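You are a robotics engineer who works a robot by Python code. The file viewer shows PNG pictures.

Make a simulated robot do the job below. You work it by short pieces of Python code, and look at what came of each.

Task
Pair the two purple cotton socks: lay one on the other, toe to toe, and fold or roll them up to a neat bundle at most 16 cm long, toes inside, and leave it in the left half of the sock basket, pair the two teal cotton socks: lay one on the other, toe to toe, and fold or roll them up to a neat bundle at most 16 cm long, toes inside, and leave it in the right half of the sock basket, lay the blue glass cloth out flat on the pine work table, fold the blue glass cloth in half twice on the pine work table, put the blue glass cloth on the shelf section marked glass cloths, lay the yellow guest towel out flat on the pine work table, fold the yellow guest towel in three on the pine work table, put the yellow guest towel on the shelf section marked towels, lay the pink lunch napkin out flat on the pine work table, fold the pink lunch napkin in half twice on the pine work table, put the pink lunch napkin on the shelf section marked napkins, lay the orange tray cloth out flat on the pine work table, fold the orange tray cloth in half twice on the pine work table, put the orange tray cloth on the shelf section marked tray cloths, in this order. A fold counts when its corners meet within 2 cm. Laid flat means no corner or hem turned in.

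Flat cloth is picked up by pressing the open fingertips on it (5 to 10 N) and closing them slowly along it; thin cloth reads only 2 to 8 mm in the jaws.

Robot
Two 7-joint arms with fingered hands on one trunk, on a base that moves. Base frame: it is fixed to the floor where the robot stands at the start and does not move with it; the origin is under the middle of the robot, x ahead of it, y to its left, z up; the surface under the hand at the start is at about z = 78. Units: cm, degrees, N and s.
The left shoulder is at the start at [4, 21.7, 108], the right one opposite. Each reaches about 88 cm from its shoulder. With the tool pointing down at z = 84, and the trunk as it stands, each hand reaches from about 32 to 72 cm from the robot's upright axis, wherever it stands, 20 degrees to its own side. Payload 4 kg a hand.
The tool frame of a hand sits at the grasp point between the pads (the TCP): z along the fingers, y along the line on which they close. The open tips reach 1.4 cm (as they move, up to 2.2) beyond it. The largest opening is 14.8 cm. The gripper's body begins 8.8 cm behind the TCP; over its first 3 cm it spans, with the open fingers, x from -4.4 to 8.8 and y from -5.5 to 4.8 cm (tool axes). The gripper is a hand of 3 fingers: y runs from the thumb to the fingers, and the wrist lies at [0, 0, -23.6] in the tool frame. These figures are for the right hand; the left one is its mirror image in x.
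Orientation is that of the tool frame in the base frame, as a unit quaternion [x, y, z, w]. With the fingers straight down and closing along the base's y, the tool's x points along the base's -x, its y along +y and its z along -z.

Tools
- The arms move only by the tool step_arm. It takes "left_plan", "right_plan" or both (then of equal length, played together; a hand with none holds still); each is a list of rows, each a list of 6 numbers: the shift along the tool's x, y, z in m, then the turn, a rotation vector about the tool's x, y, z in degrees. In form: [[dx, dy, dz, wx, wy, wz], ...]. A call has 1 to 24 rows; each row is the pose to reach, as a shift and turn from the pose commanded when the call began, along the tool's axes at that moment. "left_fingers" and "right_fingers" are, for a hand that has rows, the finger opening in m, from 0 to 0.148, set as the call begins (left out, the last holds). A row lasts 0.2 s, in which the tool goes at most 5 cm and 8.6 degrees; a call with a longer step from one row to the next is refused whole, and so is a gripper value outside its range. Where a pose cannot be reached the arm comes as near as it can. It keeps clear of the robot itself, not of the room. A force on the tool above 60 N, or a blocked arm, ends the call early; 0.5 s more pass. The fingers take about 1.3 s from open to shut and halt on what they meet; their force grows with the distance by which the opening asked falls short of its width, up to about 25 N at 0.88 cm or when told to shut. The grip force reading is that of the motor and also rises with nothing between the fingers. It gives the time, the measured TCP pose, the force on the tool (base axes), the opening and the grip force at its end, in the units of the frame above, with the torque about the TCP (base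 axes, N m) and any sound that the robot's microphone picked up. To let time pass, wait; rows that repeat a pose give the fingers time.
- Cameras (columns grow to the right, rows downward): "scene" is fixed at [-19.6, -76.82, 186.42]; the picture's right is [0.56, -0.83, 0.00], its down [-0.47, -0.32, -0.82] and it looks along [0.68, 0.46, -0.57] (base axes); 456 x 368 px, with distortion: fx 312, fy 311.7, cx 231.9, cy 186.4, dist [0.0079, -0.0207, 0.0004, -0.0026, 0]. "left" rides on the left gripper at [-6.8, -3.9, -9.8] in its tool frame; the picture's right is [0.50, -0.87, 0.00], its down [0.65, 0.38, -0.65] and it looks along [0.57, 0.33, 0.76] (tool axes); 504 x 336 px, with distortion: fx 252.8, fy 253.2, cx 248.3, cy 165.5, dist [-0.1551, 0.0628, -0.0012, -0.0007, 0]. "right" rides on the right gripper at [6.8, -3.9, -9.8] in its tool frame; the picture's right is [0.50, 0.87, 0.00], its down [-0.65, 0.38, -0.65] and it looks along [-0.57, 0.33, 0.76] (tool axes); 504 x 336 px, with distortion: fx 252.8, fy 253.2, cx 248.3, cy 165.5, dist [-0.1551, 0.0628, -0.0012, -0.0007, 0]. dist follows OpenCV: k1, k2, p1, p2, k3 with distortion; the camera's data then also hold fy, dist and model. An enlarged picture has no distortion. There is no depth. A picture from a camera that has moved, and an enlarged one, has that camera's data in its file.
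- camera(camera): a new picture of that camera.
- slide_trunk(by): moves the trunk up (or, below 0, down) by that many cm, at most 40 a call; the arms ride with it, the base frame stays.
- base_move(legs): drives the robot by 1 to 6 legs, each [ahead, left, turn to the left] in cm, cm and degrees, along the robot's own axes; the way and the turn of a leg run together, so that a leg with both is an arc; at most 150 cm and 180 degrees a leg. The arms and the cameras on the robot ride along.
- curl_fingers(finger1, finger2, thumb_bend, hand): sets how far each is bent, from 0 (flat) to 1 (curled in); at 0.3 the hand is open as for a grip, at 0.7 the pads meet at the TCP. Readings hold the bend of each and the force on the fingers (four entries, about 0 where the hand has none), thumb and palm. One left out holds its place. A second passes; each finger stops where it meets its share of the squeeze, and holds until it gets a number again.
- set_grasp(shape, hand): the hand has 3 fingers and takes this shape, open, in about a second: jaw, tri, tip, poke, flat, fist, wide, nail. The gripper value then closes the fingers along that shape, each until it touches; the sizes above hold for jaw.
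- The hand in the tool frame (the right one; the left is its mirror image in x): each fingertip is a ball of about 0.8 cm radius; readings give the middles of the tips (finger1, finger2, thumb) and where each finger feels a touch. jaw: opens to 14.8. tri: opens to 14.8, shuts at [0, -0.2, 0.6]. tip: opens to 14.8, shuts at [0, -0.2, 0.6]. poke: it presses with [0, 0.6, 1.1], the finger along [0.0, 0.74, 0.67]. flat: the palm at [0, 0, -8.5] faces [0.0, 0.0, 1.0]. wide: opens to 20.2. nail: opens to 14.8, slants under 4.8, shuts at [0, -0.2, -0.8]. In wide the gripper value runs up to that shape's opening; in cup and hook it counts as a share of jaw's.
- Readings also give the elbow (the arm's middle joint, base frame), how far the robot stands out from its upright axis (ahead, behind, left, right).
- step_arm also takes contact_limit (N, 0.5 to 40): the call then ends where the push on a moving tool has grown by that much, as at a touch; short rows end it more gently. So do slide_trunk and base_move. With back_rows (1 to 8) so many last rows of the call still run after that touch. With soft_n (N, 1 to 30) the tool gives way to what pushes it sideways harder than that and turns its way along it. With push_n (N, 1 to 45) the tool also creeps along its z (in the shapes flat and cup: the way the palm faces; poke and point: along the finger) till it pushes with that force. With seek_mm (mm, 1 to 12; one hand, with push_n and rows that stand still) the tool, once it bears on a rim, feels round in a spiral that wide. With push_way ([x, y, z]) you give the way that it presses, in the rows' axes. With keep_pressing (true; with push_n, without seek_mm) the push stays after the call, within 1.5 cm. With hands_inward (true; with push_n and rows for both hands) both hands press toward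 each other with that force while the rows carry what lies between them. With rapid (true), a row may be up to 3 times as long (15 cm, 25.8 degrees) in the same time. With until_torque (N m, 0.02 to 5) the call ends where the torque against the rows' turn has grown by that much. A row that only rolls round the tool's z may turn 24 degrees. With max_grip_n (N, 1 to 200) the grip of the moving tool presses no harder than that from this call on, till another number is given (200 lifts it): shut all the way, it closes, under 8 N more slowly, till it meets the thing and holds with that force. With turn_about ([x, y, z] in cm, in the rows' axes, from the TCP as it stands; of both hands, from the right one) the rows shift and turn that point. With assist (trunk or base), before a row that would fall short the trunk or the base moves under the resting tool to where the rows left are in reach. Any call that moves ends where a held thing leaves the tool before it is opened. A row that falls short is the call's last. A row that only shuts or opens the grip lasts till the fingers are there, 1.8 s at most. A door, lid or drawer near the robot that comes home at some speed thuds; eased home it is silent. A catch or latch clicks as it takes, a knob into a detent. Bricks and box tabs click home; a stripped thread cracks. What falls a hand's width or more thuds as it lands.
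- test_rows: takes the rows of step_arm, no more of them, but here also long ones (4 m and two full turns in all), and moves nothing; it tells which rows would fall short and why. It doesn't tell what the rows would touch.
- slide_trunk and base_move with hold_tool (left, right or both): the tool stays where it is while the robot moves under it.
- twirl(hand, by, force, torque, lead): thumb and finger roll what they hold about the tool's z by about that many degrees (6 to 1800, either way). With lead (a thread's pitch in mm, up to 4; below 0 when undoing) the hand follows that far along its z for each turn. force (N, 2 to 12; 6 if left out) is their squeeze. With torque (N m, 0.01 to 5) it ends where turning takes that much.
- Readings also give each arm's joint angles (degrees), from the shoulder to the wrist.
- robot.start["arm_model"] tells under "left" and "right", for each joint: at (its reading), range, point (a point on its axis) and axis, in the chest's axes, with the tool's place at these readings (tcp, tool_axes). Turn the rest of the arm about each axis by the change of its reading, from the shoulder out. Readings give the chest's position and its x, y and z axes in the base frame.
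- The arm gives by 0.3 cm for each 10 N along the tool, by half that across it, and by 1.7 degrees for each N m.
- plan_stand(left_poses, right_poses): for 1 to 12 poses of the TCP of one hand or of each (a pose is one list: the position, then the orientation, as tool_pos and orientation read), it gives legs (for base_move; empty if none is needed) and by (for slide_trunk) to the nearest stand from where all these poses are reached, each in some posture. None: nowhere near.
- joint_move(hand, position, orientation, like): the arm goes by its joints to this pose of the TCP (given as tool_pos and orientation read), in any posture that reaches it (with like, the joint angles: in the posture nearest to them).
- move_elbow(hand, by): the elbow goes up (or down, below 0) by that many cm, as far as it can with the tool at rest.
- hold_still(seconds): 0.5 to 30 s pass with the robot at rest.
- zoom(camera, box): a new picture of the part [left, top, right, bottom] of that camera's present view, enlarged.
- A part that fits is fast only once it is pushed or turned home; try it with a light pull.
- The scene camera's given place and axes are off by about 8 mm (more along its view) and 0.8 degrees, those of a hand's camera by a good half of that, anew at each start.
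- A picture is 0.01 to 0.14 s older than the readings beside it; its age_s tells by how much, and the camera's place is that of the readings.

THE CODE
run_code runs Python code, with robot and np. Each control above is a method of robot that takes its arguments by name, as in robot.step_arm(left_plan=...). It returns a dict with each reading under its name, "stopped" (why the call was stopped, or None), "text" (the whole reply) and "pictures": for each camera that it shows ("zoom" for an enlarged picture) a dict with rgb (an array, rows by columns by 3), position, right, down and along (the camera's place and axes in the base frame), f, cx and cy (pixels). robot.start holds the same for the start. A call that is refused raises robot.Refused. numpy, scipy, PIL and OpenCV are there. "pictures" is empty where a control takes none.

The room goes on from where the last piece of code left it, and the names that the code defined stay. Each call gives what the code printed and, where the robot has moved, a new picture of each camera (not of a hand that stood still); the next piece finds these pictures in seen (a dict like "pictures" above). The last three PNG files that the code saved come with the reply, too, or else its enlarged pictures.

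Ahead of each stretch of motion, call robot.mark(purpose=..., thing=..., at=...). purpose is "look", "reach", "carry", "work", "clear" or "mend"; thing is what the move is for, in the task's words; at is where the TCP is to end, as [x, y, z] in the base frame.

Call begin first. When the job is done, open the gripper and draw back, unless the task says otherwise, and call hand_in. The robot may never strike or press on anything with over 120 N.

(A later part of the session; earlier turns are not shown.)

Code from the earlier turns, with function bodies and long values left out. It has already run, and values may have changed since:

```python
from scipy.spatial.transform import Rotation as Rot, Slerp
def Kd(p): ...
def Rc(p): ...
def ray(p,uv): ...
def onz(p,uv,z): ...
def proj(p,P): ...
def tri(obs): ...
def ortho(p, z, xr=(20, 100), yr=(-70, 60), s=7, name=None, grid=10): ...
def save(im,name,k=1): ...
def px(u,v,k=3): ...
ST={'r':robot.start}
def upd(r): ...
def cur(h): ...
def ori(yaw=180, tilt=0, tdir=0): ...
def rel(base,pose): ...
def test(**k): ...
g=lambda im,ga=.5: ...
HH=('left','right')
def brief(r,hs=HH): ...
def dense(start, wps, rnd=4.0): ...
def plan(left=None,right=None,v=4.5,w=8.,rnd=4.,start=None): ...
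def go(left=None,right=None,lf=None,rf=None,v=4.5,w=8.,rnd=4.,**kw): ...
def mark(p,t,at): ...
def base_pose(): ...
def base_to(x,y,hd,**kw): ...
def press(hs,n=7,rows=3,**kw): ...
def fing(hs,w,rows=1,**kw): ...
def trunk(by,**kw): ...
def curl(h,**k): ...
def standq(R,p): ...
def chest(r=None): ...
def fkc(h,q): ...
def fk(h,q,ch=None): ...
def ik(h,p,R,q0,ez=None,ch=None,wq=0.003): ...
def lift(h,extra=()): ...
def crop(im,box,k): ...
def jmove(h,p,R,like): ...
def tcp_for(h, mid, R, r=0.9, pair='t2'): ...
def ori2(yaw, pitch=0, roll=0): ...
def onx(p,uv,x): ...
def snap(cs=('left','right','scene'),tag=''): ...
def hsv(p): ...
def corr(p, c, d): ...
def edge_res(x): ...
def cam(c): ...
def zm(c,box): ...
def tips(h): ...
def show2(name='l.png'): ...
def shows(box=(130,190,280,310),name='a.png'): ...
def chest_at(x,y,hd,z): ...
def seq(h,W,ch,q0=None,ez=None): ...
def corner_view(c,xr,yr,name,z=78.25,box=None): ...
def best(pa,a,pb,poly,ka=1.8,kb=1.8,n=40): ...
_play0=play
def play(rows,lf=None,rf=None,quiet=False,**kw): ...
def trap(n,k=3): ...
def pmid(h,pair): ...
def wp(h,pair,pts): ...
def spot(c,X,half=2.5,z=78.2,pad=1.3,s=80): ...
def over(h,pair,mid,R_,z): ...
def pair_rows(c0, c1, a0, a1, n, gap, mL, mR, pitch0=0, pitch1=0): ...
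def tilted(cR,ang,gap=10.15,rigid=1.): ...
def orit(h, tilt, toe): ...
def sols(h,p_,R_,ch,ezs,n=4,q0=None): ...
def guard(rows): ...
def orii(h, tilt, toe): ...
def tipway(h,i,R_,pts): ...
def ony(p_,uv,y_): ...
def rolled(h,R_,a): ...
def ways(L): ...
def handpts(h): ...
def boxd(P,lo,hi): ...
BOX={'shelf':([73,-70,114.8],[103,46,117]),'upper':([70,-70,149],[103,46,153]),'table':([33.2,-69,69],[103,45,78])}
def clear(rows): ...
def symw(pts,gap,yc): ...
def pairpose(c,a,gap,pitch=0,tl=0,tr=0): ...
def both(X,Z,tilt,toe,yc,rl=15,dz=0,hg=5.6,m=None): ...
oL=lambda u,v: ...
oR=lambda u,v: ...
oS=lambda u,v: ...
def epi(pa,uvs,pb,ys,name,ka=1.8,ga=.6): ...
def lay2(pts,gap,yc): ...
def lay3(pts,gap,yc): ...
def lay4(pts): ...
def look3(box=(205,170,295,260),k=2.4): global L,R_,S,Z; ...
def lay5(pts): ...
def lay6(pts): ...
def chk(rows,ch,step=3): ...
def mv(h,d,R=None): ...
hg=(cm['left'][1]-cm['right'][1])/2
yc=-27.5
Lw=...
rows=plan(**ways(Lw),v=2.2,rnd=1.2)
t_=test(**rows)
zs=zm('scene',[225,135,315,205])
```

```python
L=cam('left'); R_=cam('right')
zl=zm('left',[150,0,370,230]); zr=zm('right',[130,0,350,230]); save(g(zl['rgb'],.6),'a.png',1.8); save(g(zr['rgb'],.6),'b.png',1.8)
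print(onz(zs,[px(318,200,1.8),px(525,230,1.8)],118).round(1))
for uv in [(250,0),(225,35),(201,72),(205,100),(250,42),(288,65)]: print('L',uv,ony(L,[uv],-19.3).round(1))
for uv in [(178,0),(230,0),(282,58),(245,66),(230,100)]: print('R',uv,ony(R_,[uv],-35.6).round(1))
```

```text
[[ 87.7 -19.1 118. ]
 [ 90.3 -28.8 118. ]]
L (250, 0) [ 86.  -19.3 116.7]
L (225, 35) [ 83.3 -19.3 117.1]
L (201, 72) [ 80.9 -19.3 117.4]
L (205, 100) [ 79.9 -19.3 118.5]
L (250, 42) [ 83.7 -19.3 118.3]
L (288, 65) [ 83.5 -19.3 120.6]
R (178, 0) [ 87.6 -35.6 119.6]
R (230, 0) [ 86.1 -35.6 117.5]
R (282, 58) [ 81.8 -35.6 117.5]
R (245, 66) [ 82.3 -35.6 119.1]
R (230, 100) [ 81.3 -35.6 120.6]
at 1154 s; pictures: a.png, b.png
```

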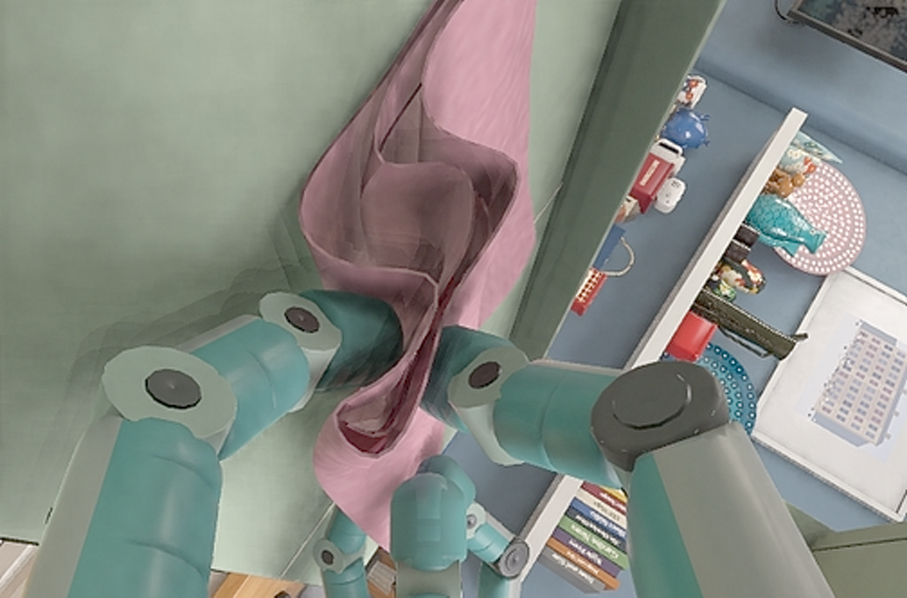

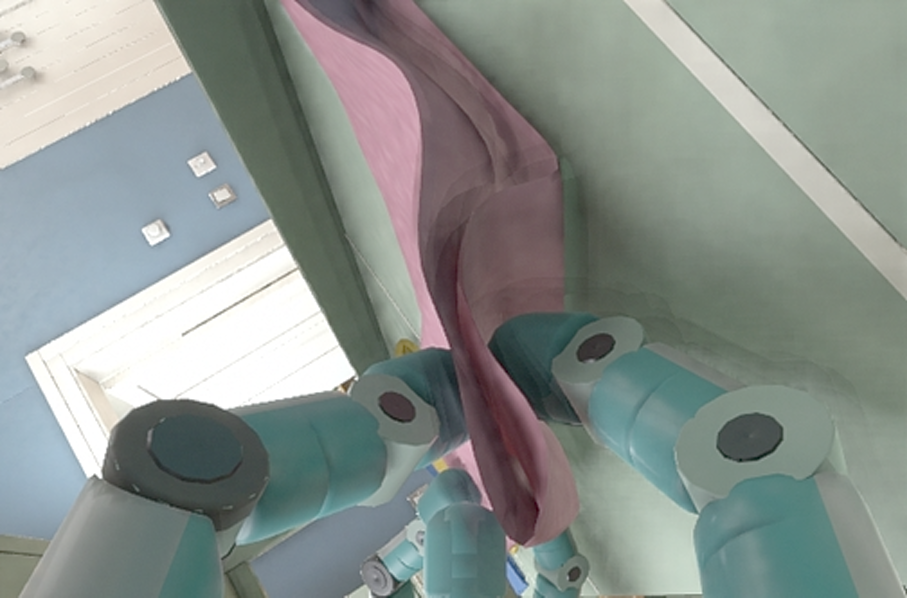

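```python
Lw=[both(77,120.2,58,35,yc,hg=hg,rl=0),both(74.6,119.9,60,36,yc,hg=hg,rl=0)]
rows=plan(**ways(Lw),v=1.3,rnd=1.2); clear(rows); t_=test(**rows)
if 'every row' in t_['text']:
    mark('mend','pink lunch napkin',Lw[-1]['right'][0]); r=_play0(rows)
zs=zm('scene',[235,140,305,195]); save(g(zs['rgb'],.8),'c.png',1.8)
zl=zm('left',[150,0,370,230]); zr=zm('right',[130,0,350,230]); save(g(zl['rgb'],.6),'a.png',1.8); save(g(zr['rgb'],.6),'b.png',1.8)
```

```text
left shelf [1.2, 1.2, 1.1, 1.1, 1.0, 1.0]
left towel [1.4, 1.5, 1.8, 2.3, 3.0, 3.3]
right shelf [1.3, 1.3, 1.2, 1.1, 1.1, 1.1]
every row is in reach
left fingertips at the last pose, as now bent (base frame): [[74.5, -21.5, 119.0], [72.7, -25.3, 121.6], [74.7, -21.8, 120.8]]
right fingertips at the last pose, as now bent (base frame): [[74.6, -33.3, 119.1], [72.9, -29.5, 121.6], [74.9, -33.1, 120.7]]
L p [74.1, -21.58, 120.72] F [0.0, -0.3, -0.4] w 0.21 g 0.0 q [59, 22, -39, 89, -148, 66, 34] el [38, 7, 117]
R p [74.52, -33.08, 120.62] F [-1.2, -0.7, -0.4] w 0.07 g 0.1 q [59, 24, -38, 88, -144, 66, 31] el [37, -61, 117]
at 1156 s; pictures: scene, right, left, c.png, a.png, b.png
```

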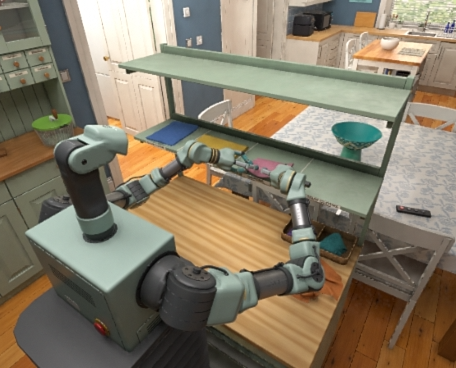

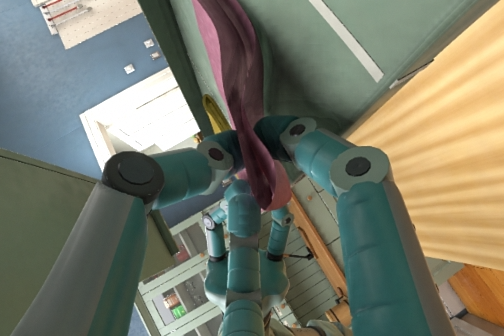

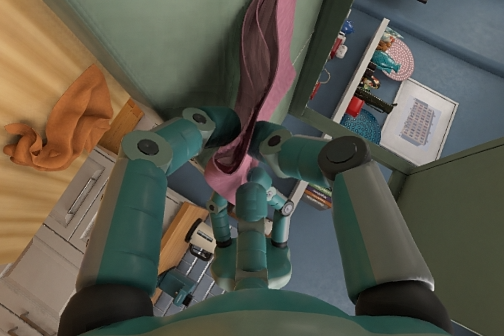

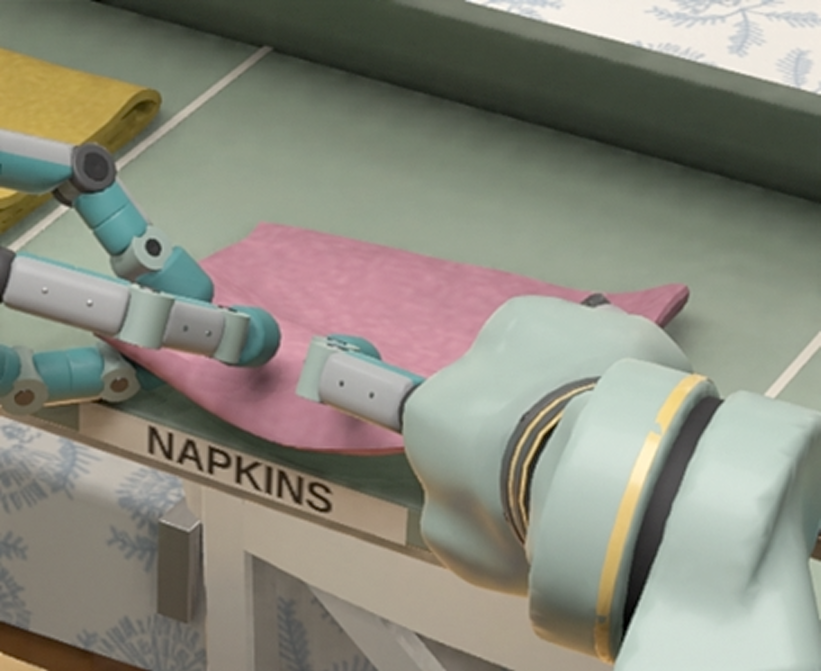

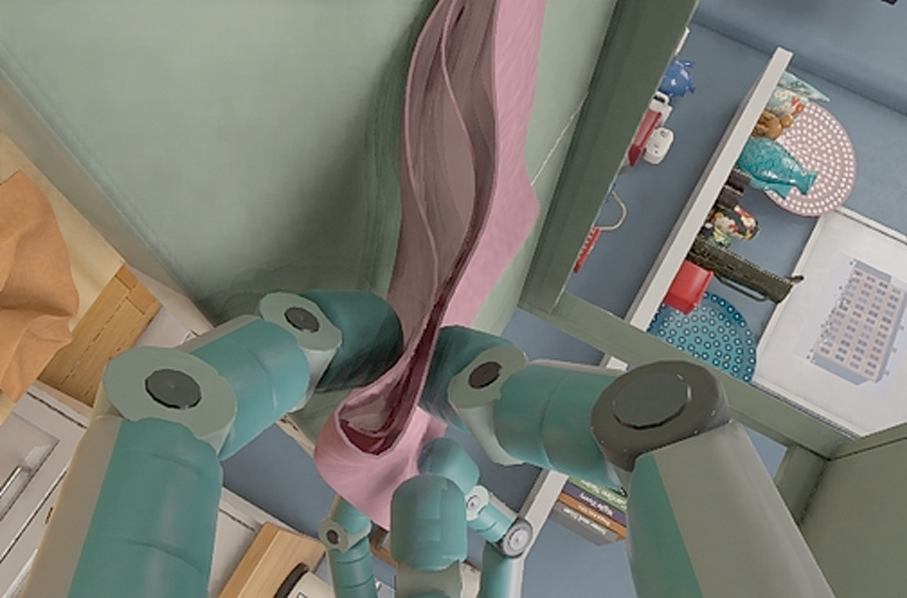

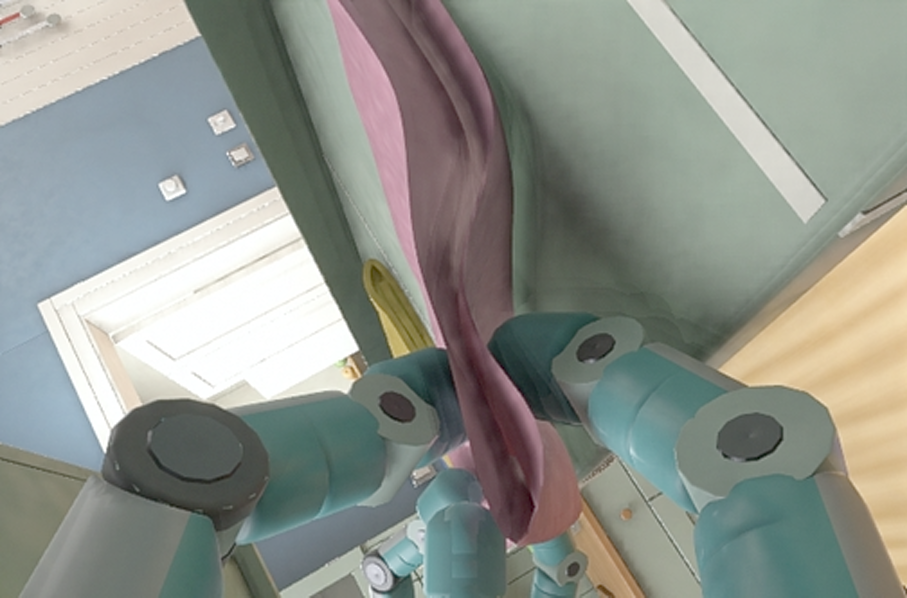

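```python
mark('clear','pink lunch napkin',cur('right')[0]+[-8,-6,0])
for h in HH: curl(h,thumb_bend=.5,finger1=.635)
W_={h:[(cur(h)[0]+np.array([a,s*b,c]),cur(h)[1]) for a,b,c in ((-.2,1.3,-.3),(-1.2,3.8,-.5),(-4,5,-.3),(-8,5.5,1.5))] for h,s in (('left',1),('right',-1))}
rows=plan(**W_,v=1.8,rnd=1); clear(rows); t_=test(**rows)
r=_play0(rows)
zs=zm('scene',[235,140,305,195]); save(g(zs['rgb'],.8),'c.png',1.8)
L=cam('left'); R_=cam('right')
```

```text
left bend [0.63, 0.52, 0.51] tips [[-1.96, 1.03, 0.63], [3.52, 2.04, 0.57], [-0.02, -4.32, 0.62]] w 4.21 g 0.7 ff [1.8, 0.0, 0.0, 0.1, 0.0, 0.0] F [-0.5, -0.6, 1.6] None
right bend [0.62, 0.52, 0.52] tips [[1.95, 1.1, 0.63], [-3.47, 2.03, 0.59], [-0.06, -4.24, 0.54]] w 4.1 g 1.9 ff [3.7, 0.0, 0.0, 0.0, 0.0, 0.0] F [-1.0, -0.1, 3.1] None
left shelf [0.5, 0.4, 0.3, 1.2, 2.7, 4.3, 5.9, 6.6]
left towel [3.6, 3.9, 4.7, 5.5, 5.8, 6.7, 7.9, 8.4]
right shelf [0.6, 0.5, 0.4, 1.2, 2.7, 4.3, 5.9, 6.6]
every row is in reach
left fingertips at the last pose, as now bent (base frame): [[66.4, -15.7, 120.0], [64.6, -19.9, 123.1], [69.8, -14.8, 124.6]]
right fingertips at the last pose, as now bent (base frame): [[66.5, -39.1, 119.9], [64.8, -35.0, 123.1], [69.9, -40.0, 124.5]]
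L p [66.3, -16.16, 122.07] F [0.0, -0.9, 0.4] w 4.26 g 0.0 q [53, 34, -36, 110, -148, 73, 41] el [34, 15, 116]
R p [66.36, -38.62, 121.98] F [0.1, 0.4, -0.3] w 4.3 g 0.0 q [52, 36, -32, 109, -144, 72, 36] el [32, -68, 116]
at 1162 s; pictures: scene, right, left, c.png
```

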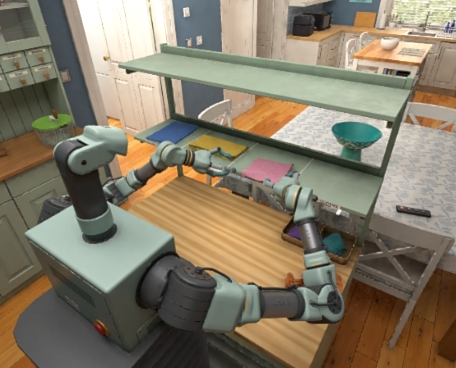

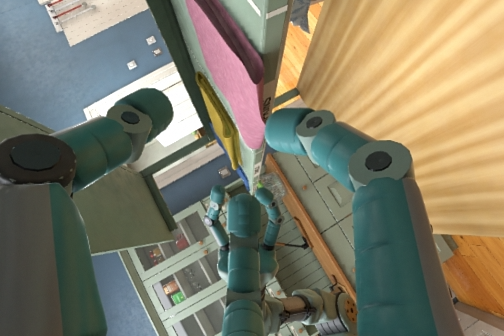

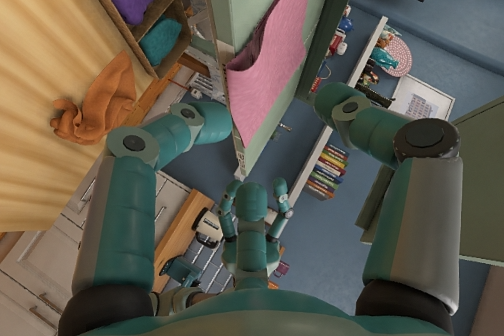

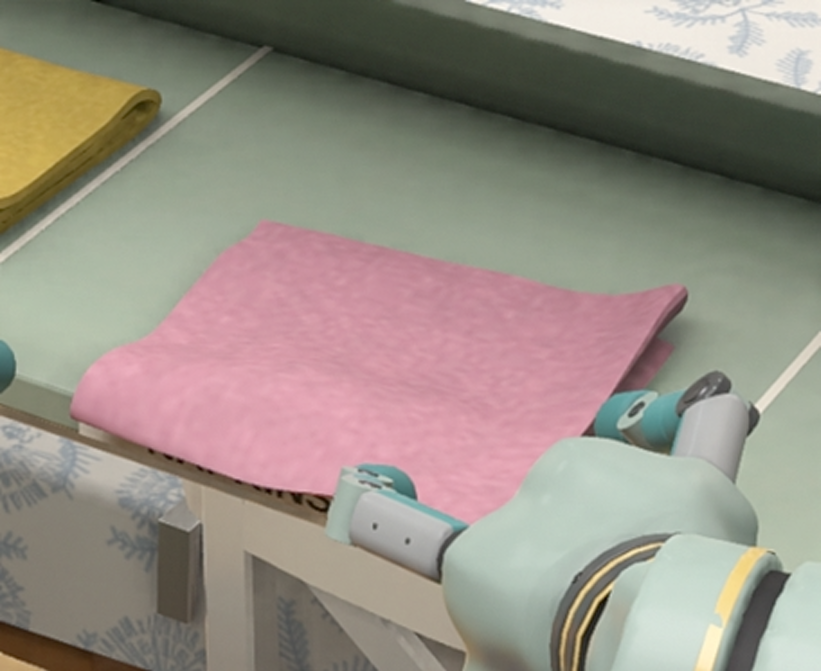

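```python
ortho(zs,117.8,(68,98),(-42,-10),24,'o.png',grid=5)
zl=zm('left',[200,0,320,110]); zr=zm('right',[160,0,290,110]); save(g(zl['rgb'],.6),'a.png',1.8); save(g(zr['rgb'],.6),'b.png',1.8)
```

```text
at 1162 s; pictures: o.png, a.png, b.png
```

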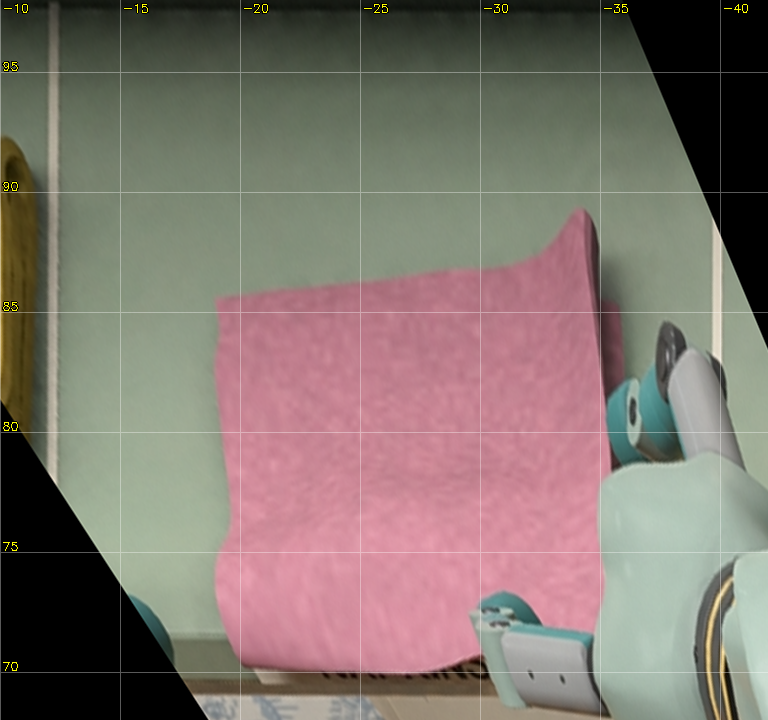

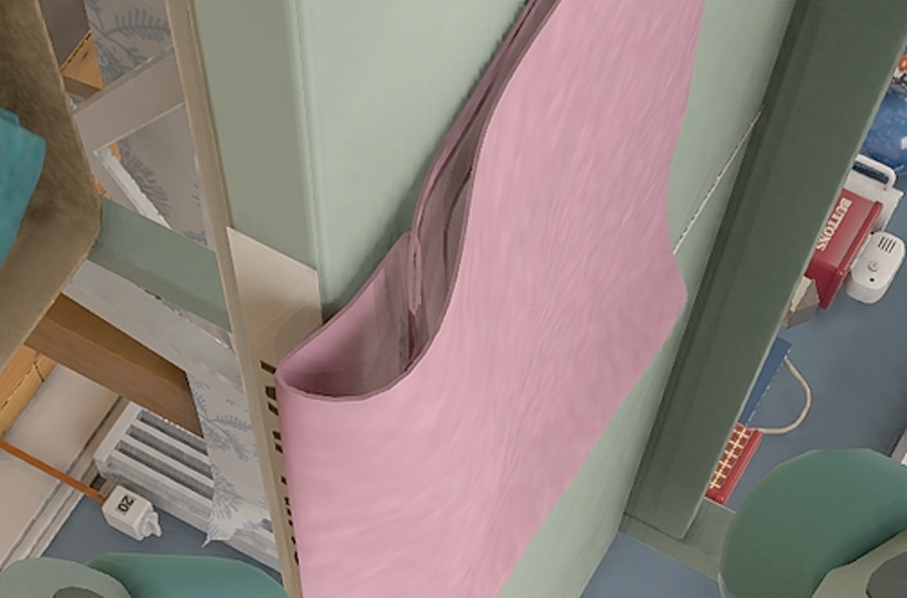

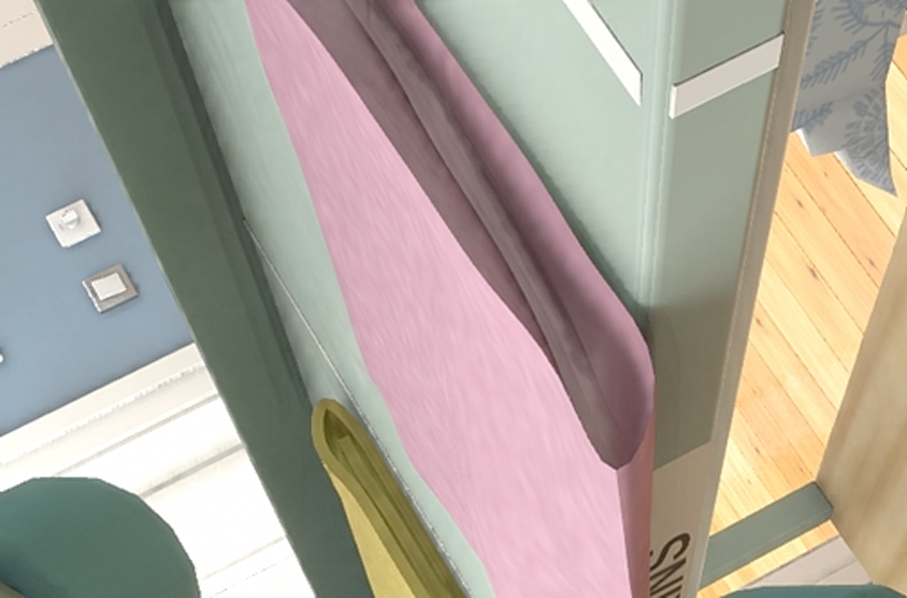

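```python
def campose(h,p_,R_2):
    c0=cam(h); p0,R0=cur(h); Q=R_2*R0.inv(); o=dict(c0)
    o['position']=p_+Q.apply(np.array(c0['position'])-p0)
    for k in ('right','down','along'): o[k]=Q.apply(c0[k])
    return o
pl0,Rl0=cur('left')
for dz,P in ((25,(64,-8,122)),(35,(66,-5,122)),(45,(66,-4,123))):
    Rl1=Rot.from_euler('z',dz,degrees=True)*Rl0; c=campose('left',np.array(P,float),Rl1)
    print(dz,c['position'].round(1),proj(c,[(86,-19,117.5),(92,-19,117.5),(86,-35,119)]).round(0).tolist())
Rp=ori(195,63,15); tl=np.array([[5.45,3.15,.65],[-5.45,3.15,.65],[0,-6.3,.65]]); print(Rp.apply(tl).round(1))
for a in (-12,12): print(a,(Rp*Rot.from_rotvec([0,0,np.radians(a)])).apply(tl).round(1).tolist())
```

```text
25 [ 56.    2.  123.9] [[277.0, 84.0], [292.0, 66.0], [259.0, 156.0]]
35 [ 56.4   3.4 123.9] [[252.0, 133.0], [267.0, 116.0], [235.0, 200.0]]
45 [ 55.1   2.6 124.9] [[231.0, 160.0], [246.0, 145.0], [212.0, 229.0]]
[[ 0.6 -5.5 -3.1]
 [-2.2  5.  -3.1]
 [ 3.3  0.9  5.3]]
-12 [[1.3, -5.9, -2.0], [-2.5, 4.2, -4.1], [2.9, 2.1, 5.2]]
12 [[-0.1, -4.9, -4.1], [-1.8, 5.7, -2.0], [3.6, -0.4, 5.2]]
at 1162 s; pictures: none, as the robot has not moved
```

```python
Rq=Rp*Rot.from_rotvec([0,0,np.radians(12)]); t1=np.array([5.45,3.15,.65])
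Ph=np.array([85.0,-32.8,122.3])-Rq.apply(t1)
Wr=[(np.array([72,-34,126.5]),Slerp([0,1],Rot.concatenate([cur('right')[1],Rq]))(.55)),(Ph+[-3,0,1.5],Rq),(Ph,Rq)]
Wl=[(np.array([62,-8,122.5]),Rot.from_euler('z',20,degrees=True)*Rl0)]
rows=plan(left=Wl,right=Wr,v=3.2,rnd=2.5); clear(rows); t_=test(**rows)
if 'every row' in t_['text']:
    mark('reach','pink lunch napkin',Ph); r=_play0(rows,rf=11,lf=9); print(tips('right').round(2))
    L=cam('left'); R_=cam('right'); u=proj(L,[(84,-19,117.5)])[0]; print(u)
    zl=zm('left',[u[0]-45,u[1]-40,u[0]+45,u[1]+30]); save(g(zl['rgb'],.6),'a.png',1.8); save(R_['rgb'],'r.png',2.4)
```

```text
left hand would fall short: row 8, 9 (row 8: joint 5 at its end (1 is at the shoulder); short by 0.4 cm and 1.0 degrees; another posture of the arm reaches the last pose; with assist the robot looks for a place from which the rows are in reach)
left fingertips at the last pose, as now bent (base frame): [[61.8, -7.6, 120.5], [61.7, -12.1, 123.5], [64.8, -5.5, 125.0]]
right fingertips at the last pose, as now bent (base frame): [[85.5, -29.5, 125.0], [84.1, -24.2, 125.1], [87.8, -28.1, 130.1]]
at 1162 s; pictures: scene
```

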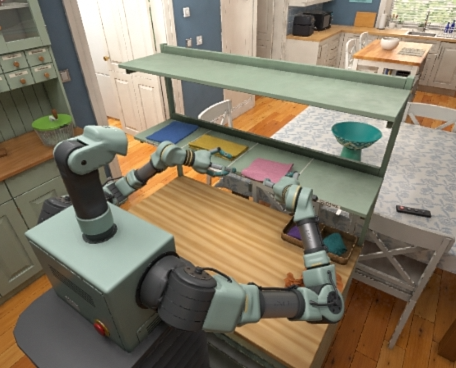

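```python
Wl=[(np.array([64.5,-9,123.]),Rot.from_euler('z',16,degrees=True)*Rl0)]
rows=plan(left=Wl,right=Wr,v=3.2,rnd=2.5); clear(rows); t_=test(**rows)
if 'every row' in t_['text']:
    mark('reach','pink lunch napkin',Ph); r=_play0(rows,rf=11,lf=12); print(tips('right').round(2))
    L=cam('left'); R_=cam('right'); u=proj(L,[(84,-19,117.5)])[0]; print(u)
    zl=zm('left',[u[0]-45,max(0,u[1]-40),u[0]+45,u[1]+30]); save(g(zl['rgb'],.6),'a.png',1.8); save(R_['rgb'],'r.png',2.4)
```

```text
every row is in reach
left fingertips at the last pose, as now bent (base frame): [[64.4, -8.6, 121.0], [63.9, -13.0, 124.0], [67.4, -6.7, 125.5]]
right fingertips at the last pose, as now bent (base frame): [[85.5, -29.5, 125.0], [84.1, -24.2, 125.1], [87.8, -28.1, 130.1]]
L p [64.52, -9.01, 122.91] F [0.6, -0.8, 0.2] w 11.87 g 0.1 q [51, 41, -35, 121, -164, 83, 57] el [31, 18, 117]
R p [85.13, -27.78, 126.42] F [-0.1, 0.9, 0.0] w 10.99 g 0.1 q [89, 10, -78, 57, -151, 55, 41] el [43, -51, 133]
[[ 85.06 -32.58 122.48]
 [ 83.29 -22.1  124.46]
 [ 88.7  -28.14 131.67]]
[274.76  57.24]
at 1165 s; pictures: scene, right, left, a.png, r.png
```

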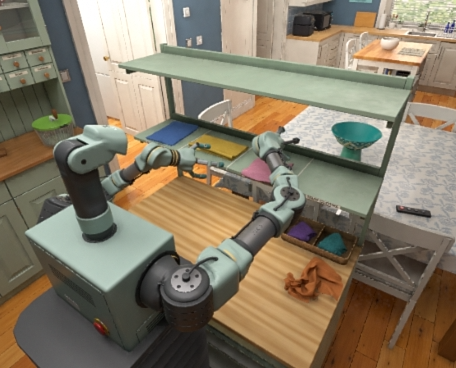

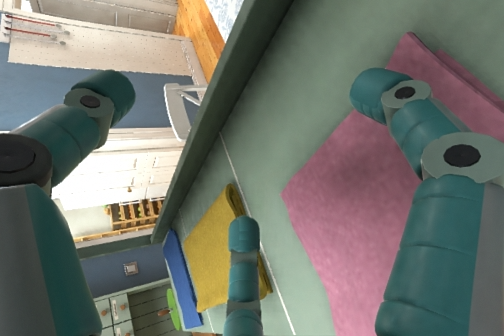

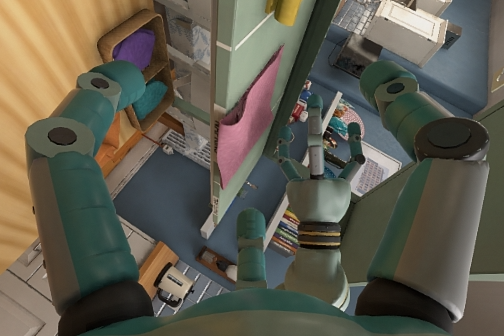

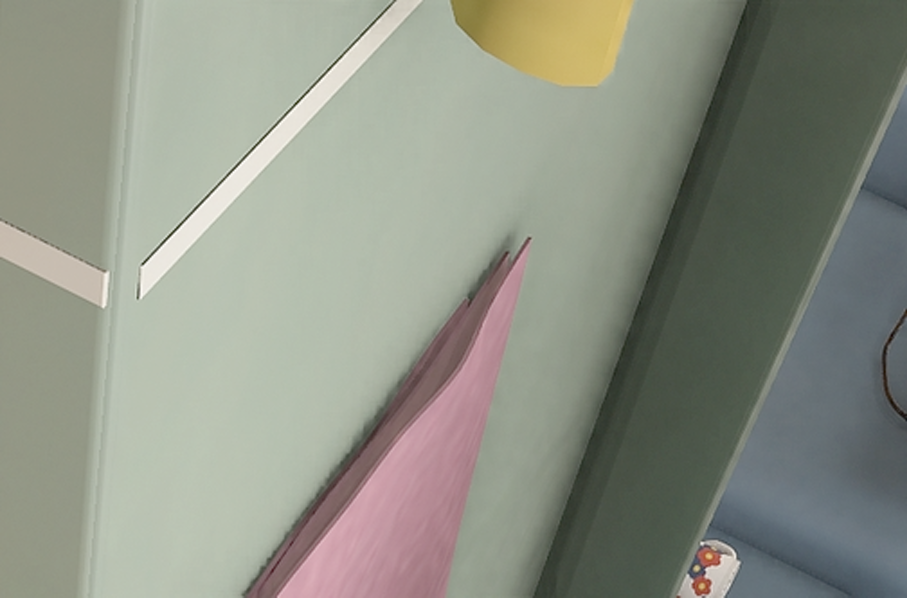

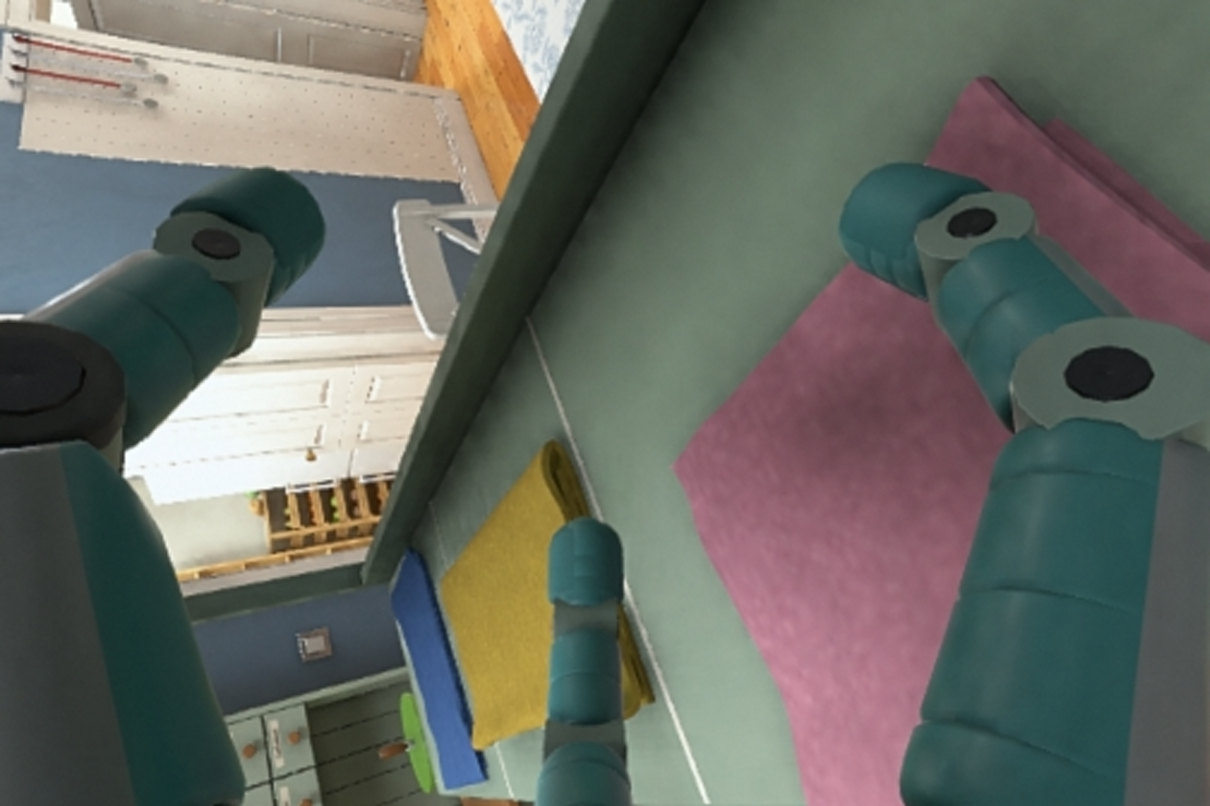

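```python
X,e=tri([(zl,px(530,237,1.8)),(zs,px(262,222,1.8)),(R_,px(673,467,2.4))]); print(X.round(2),e)
for zt in (X[2],):
    print(onz(zl,[px(530,237,1.8)],zt).round(2))
for dz in (.15,.3,.45):
    print(dz,onz(zl,[px(507,252,1.8),px(467,299,1.8)],X[2]-dz).round(2).tolist())
z2=zm('left',[268,32,292,56]); save(g(z2['rgb'],.55),'a.png',1.8)
print('roll',tri([(zs,px(683,287,1.8)),(R_,px(984,77,2.4))]),'bot end',tri([(zs,px(674,345,1.8)),(R_,px(1058,118,2.4))]))
print('shelf z check', tri([(zl,px(143,264,1.8)),(cam('scene'),proj(cam('scene'),[(72.8,-11.5,117)])[0])]))
```

```text
[ 86.25 -18.39 117.42] [0.2359445844279976, 0.3022296942263945, 0.16334200886726297]
[[ 86.94 -18.66 117.42]]
0.15 [[86.35, -18.66, 117.27], [84.77, -18.57, 117.27]]
0.3 [[86.89, -19.06, 117.12], [85.29, -18.97, 117.12]]
0.45 [[87.44, -19.46, 116.97], [85.81, -19.37, 116.97]]
roll (array([ 87.7 , -34.79, 118.68]), [0.13591938511712628, 0.13591938511709808]) bot end (array([ 86.6 , -35.05, 116.92]), [0.18803679801880901, 0.18803679801880702])
shelf z check (array([ 73.39, -11.16, 116.9 ]), [0.2761212675117104, 0.2761212675117438])
at 1165 s; pictures: a.png
```

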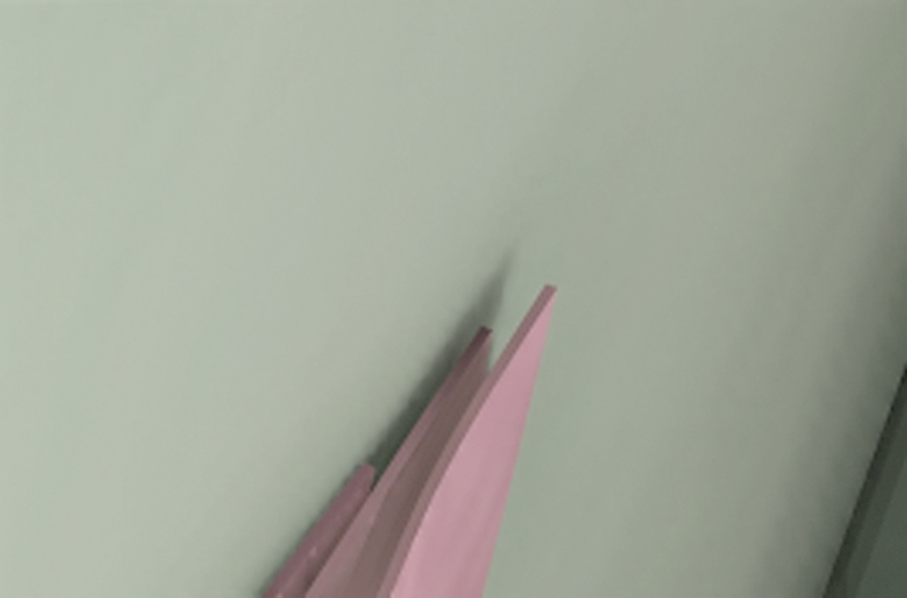

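```python
Rp=ori(190,63,10); m_=np.array(ST['r']['right_fingertips'])[:2].mean(0)
P0=np.array([82.3,-27,119.0])-Rp.apply(m_)
rows=plan(right=[(P0+[0,0,1.5],Rp),(P0,Rp),(P0+[0,0,-.5],Rp)],v=2,rnd=1); clear(rows)
t_=test(right=rows['right']+[(P0+[6,1.2,-.7],Rp)])
if 'every row' in t_['text']:
    mark('work','pink lunch napkin',P0+[6,1.2,-.7]); r=_play0(rows); print(tips('right').round(2))
    p_,Rc_=cur('right'); dw=Rc_.inv().apply([0,0,-1.]).tolist()
    r=press('right',4,rows=5,push_way=dw); print(tips('right').round(2),r['right_finger forces'])
```

```text
right shelf [4.0, 3.0, 1.4, 0.6]
every row is in reach
right fingertips at the last pose, as now bent (base frame): [[89.3, -31.3, 118.3], [87.4, -20.7, 118.3], [92.5, -25.2, 126.7]]
R p [83.03, -27.0, 121.52] F [-0.4, -0.1, 0.4] w 10.99 g 0.0 q [91, 10, -92, 65, -159, 57, 52] el [43, -51, 133]
[[ 83.09 -32.41 118.48]
 [ 81.26 -21.75 118.54]
 [ 86.41 -26.42 126.88]]
R p [82.99, -26.94, 120.98] F [-0.2, 0.0, 3.5] w 10.9 g 0.1 q [90, 10, -92, 64, -160, 57, 52] el [43, -51, 133]
[[ 83.13 -32.49 118.04]
 [ 81.26 -21.75 118.05]
 [ 86.36 -26.35 126.34]] [0.0, 0.0, 0.0, 0.0, 0.0, 0.1]
at 1168 s; pictures: scene, right
```

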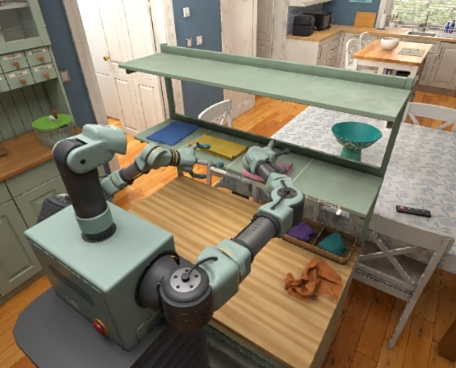

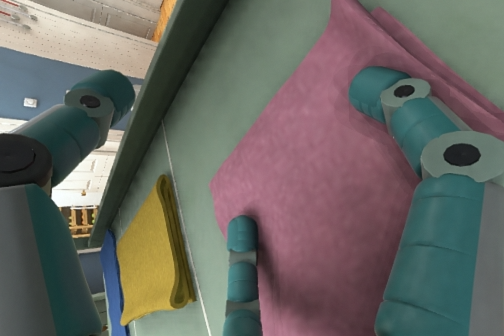

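```python
p_,Rc_=cur('right')
r=_play0({'right':[(p_+np.array([6,1.2,0])*s,Rc_) for s in trap(9,2)]},push_n=4,push_way=dw); print(tips('right').round(2))
p_,Rc_=cur('right')
mark('clear','pink lunch napkin',p_+[-4,0,4])
rows=plan(right=[(p_+[-.2,0,1.5],Rc_),(p_+[-2,1.5,4],Rc_)],v=2.5,rnd=1); r=_play0(rows)
L=cam('left'); R_=cam('right'); u=proj(L,[(92,-18,117.5)])[0]; print(u)
zl=zm('left',[u[0]-16,max(0,u[1]-14),u[0]+16,u[1]+14]); save(g(zl['rgb'],.6),'a.png',1.8); save(R_['rgb'],'r.png',2.4)
zl2=zm('left',[200,10,320,160]); save(g(zl2['rgb'],.6),'b.png',2)
```

```text
R p [89.18, -25.68, 121.12] F [-0.3, -0.6, 3.2] w 11.02 g 0.1 q [88, -7, -85, 22, -138, 38, 27] el [42, -40, 132]
[[ 89.09 -31.25 118.03]
 [ 87.39 -20.38 118.05]
 [ 92.57 -25.12 126.47]]
R p [87.17, -24.37, 124.94] F [0.2, -0.3, -0.6] w 11.1 g 0.0 q [93, -1, -89, 40, -146, 49, 38] el [43, -44, 135]
[300.38  22.12]
at 1172 s; pictures: scene, right, a.png, r.png, b.png
```

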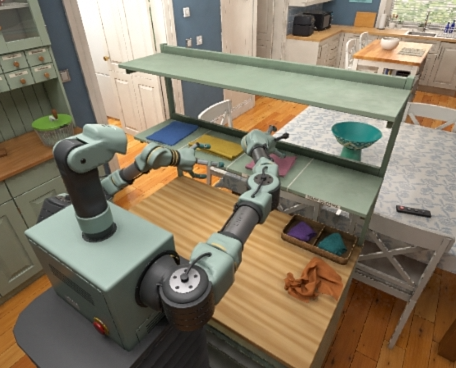

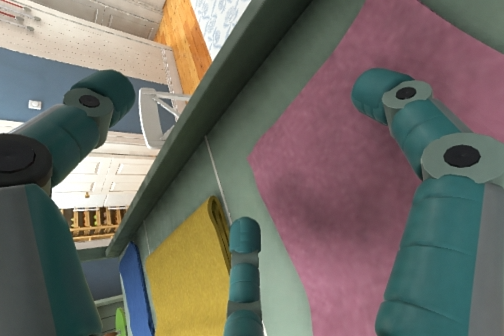

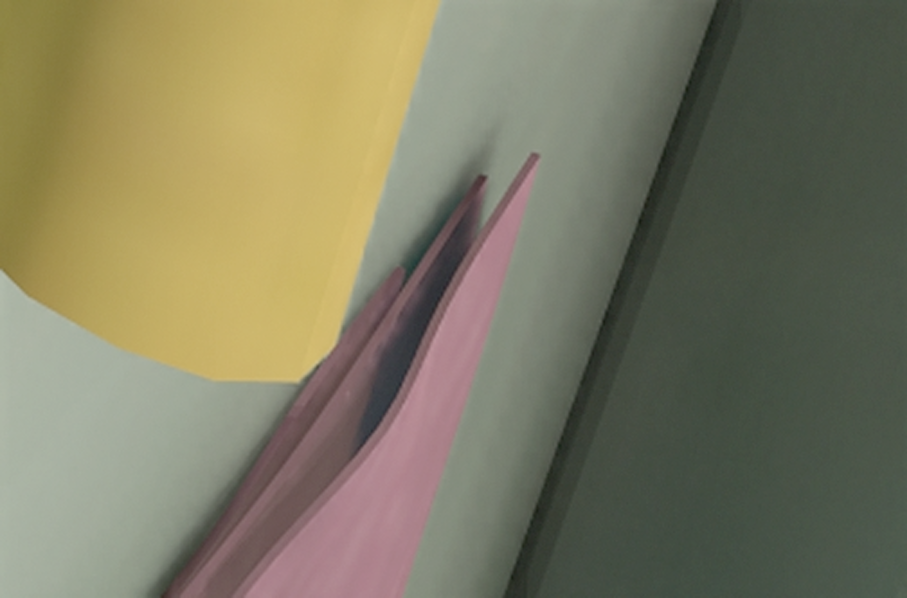

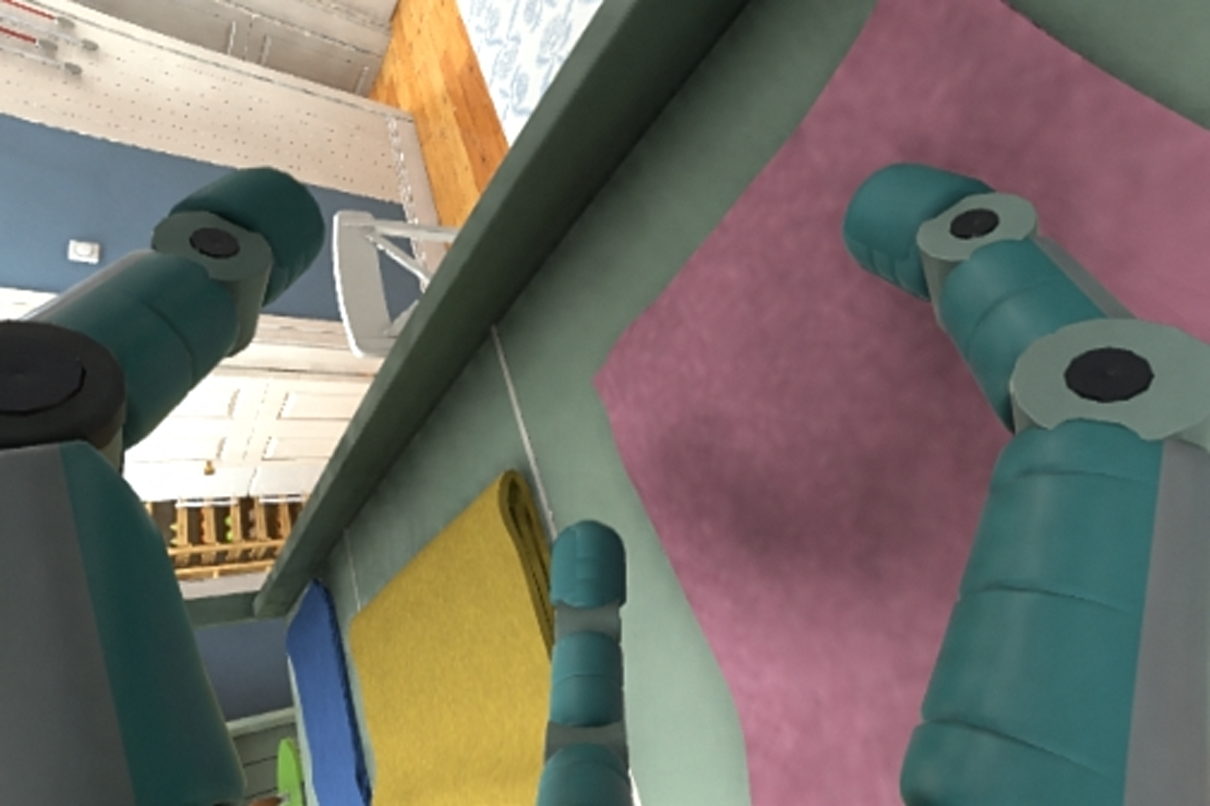

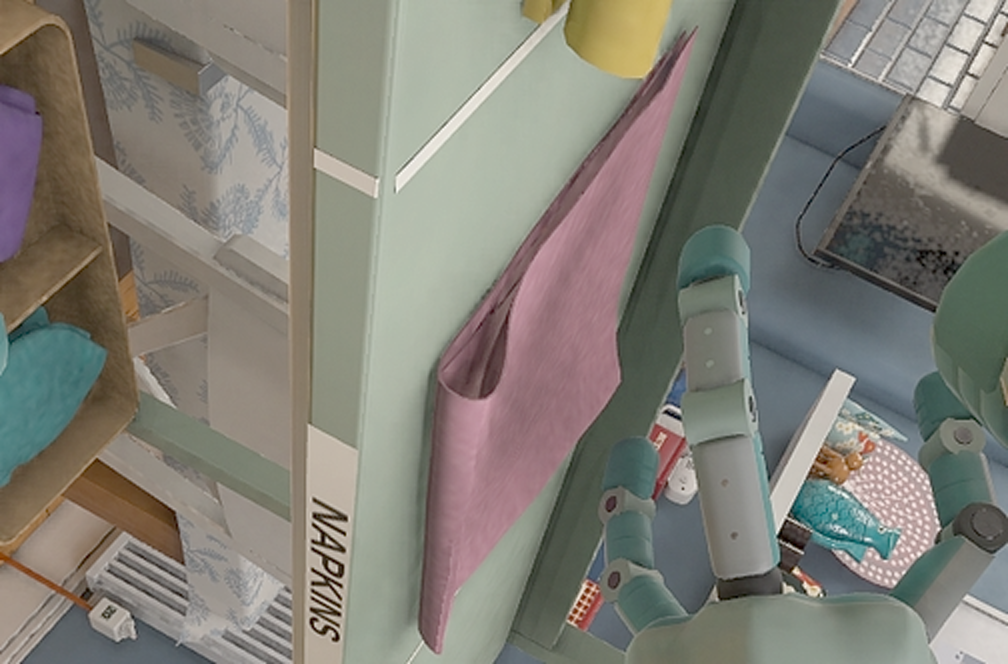

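```python
p_,Rc_=cur('right')
Wr=[(p_+[-6,-2,2],Rc_),(np.array([68,-38,127.]),ori2(200,42,15)),(np.array([55,-46,121.]),ori2(210,15,0))]
Wl=[(np.array([58,-12,122.]),Slerp([0,1],Rot.concatenate([cur('left')[1],ori2(150,15,0)]))(.55)),(np.array([54,-16,121.]),ori2(150,15,0))]
rows=plan(left=Wl,right=Wr,v=4.3,rnd=2.5); clear(rows); t_=test(**rows)
if 'every row' in t_['text']:
    mark('clear','pink lunch napkin',[55,-46,121]); r=_play0(rows,lf=6,rf=6)
zs=zm('scene',[235,135,315,195]); save(g(zs['rgb'],.8),'a.png',1.8)
zo=zm('scene',[275,250,350,310]); save(g(zo['rgb'],.8),'c.png',2)
```

```text
right shelf [4.2, 4.8, 5.3, 5.7, 5.9, 6.0, 6.5, 7.3, 8.6, 10.6, 10.6, 11.7, 12.6]
every row is in reach
left fingertips at the last pose, as now bent (base frame): [[54.1, -9.3, 120.6], [48.5, -19.5, 119.0], [59.8, -19.5, 122.1]]
right fingertips at the last pose, as now bent (base frame): [[55.2, -52.4, 120.4], [49.9, -42.9, 118.9], [60.5, -42.9, 121.8]]
L p [53.96, -16.06, 120.94] F [0.2, -0.2, 0.4] w 6.01 g 0.1 q [97, 28, -78, 107, -138, 124, 5] el [40, 10, 138]
R p [55.12, -46.08, 121.23] F [-0.2, 0.4, -1.3] w 5.92 g 0.1 q [116, 41, -106, 108, -114, 95, 6] el [33, -70, 145]
at 1176 s; pictures: scene, right, left, a.png, c.png
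```

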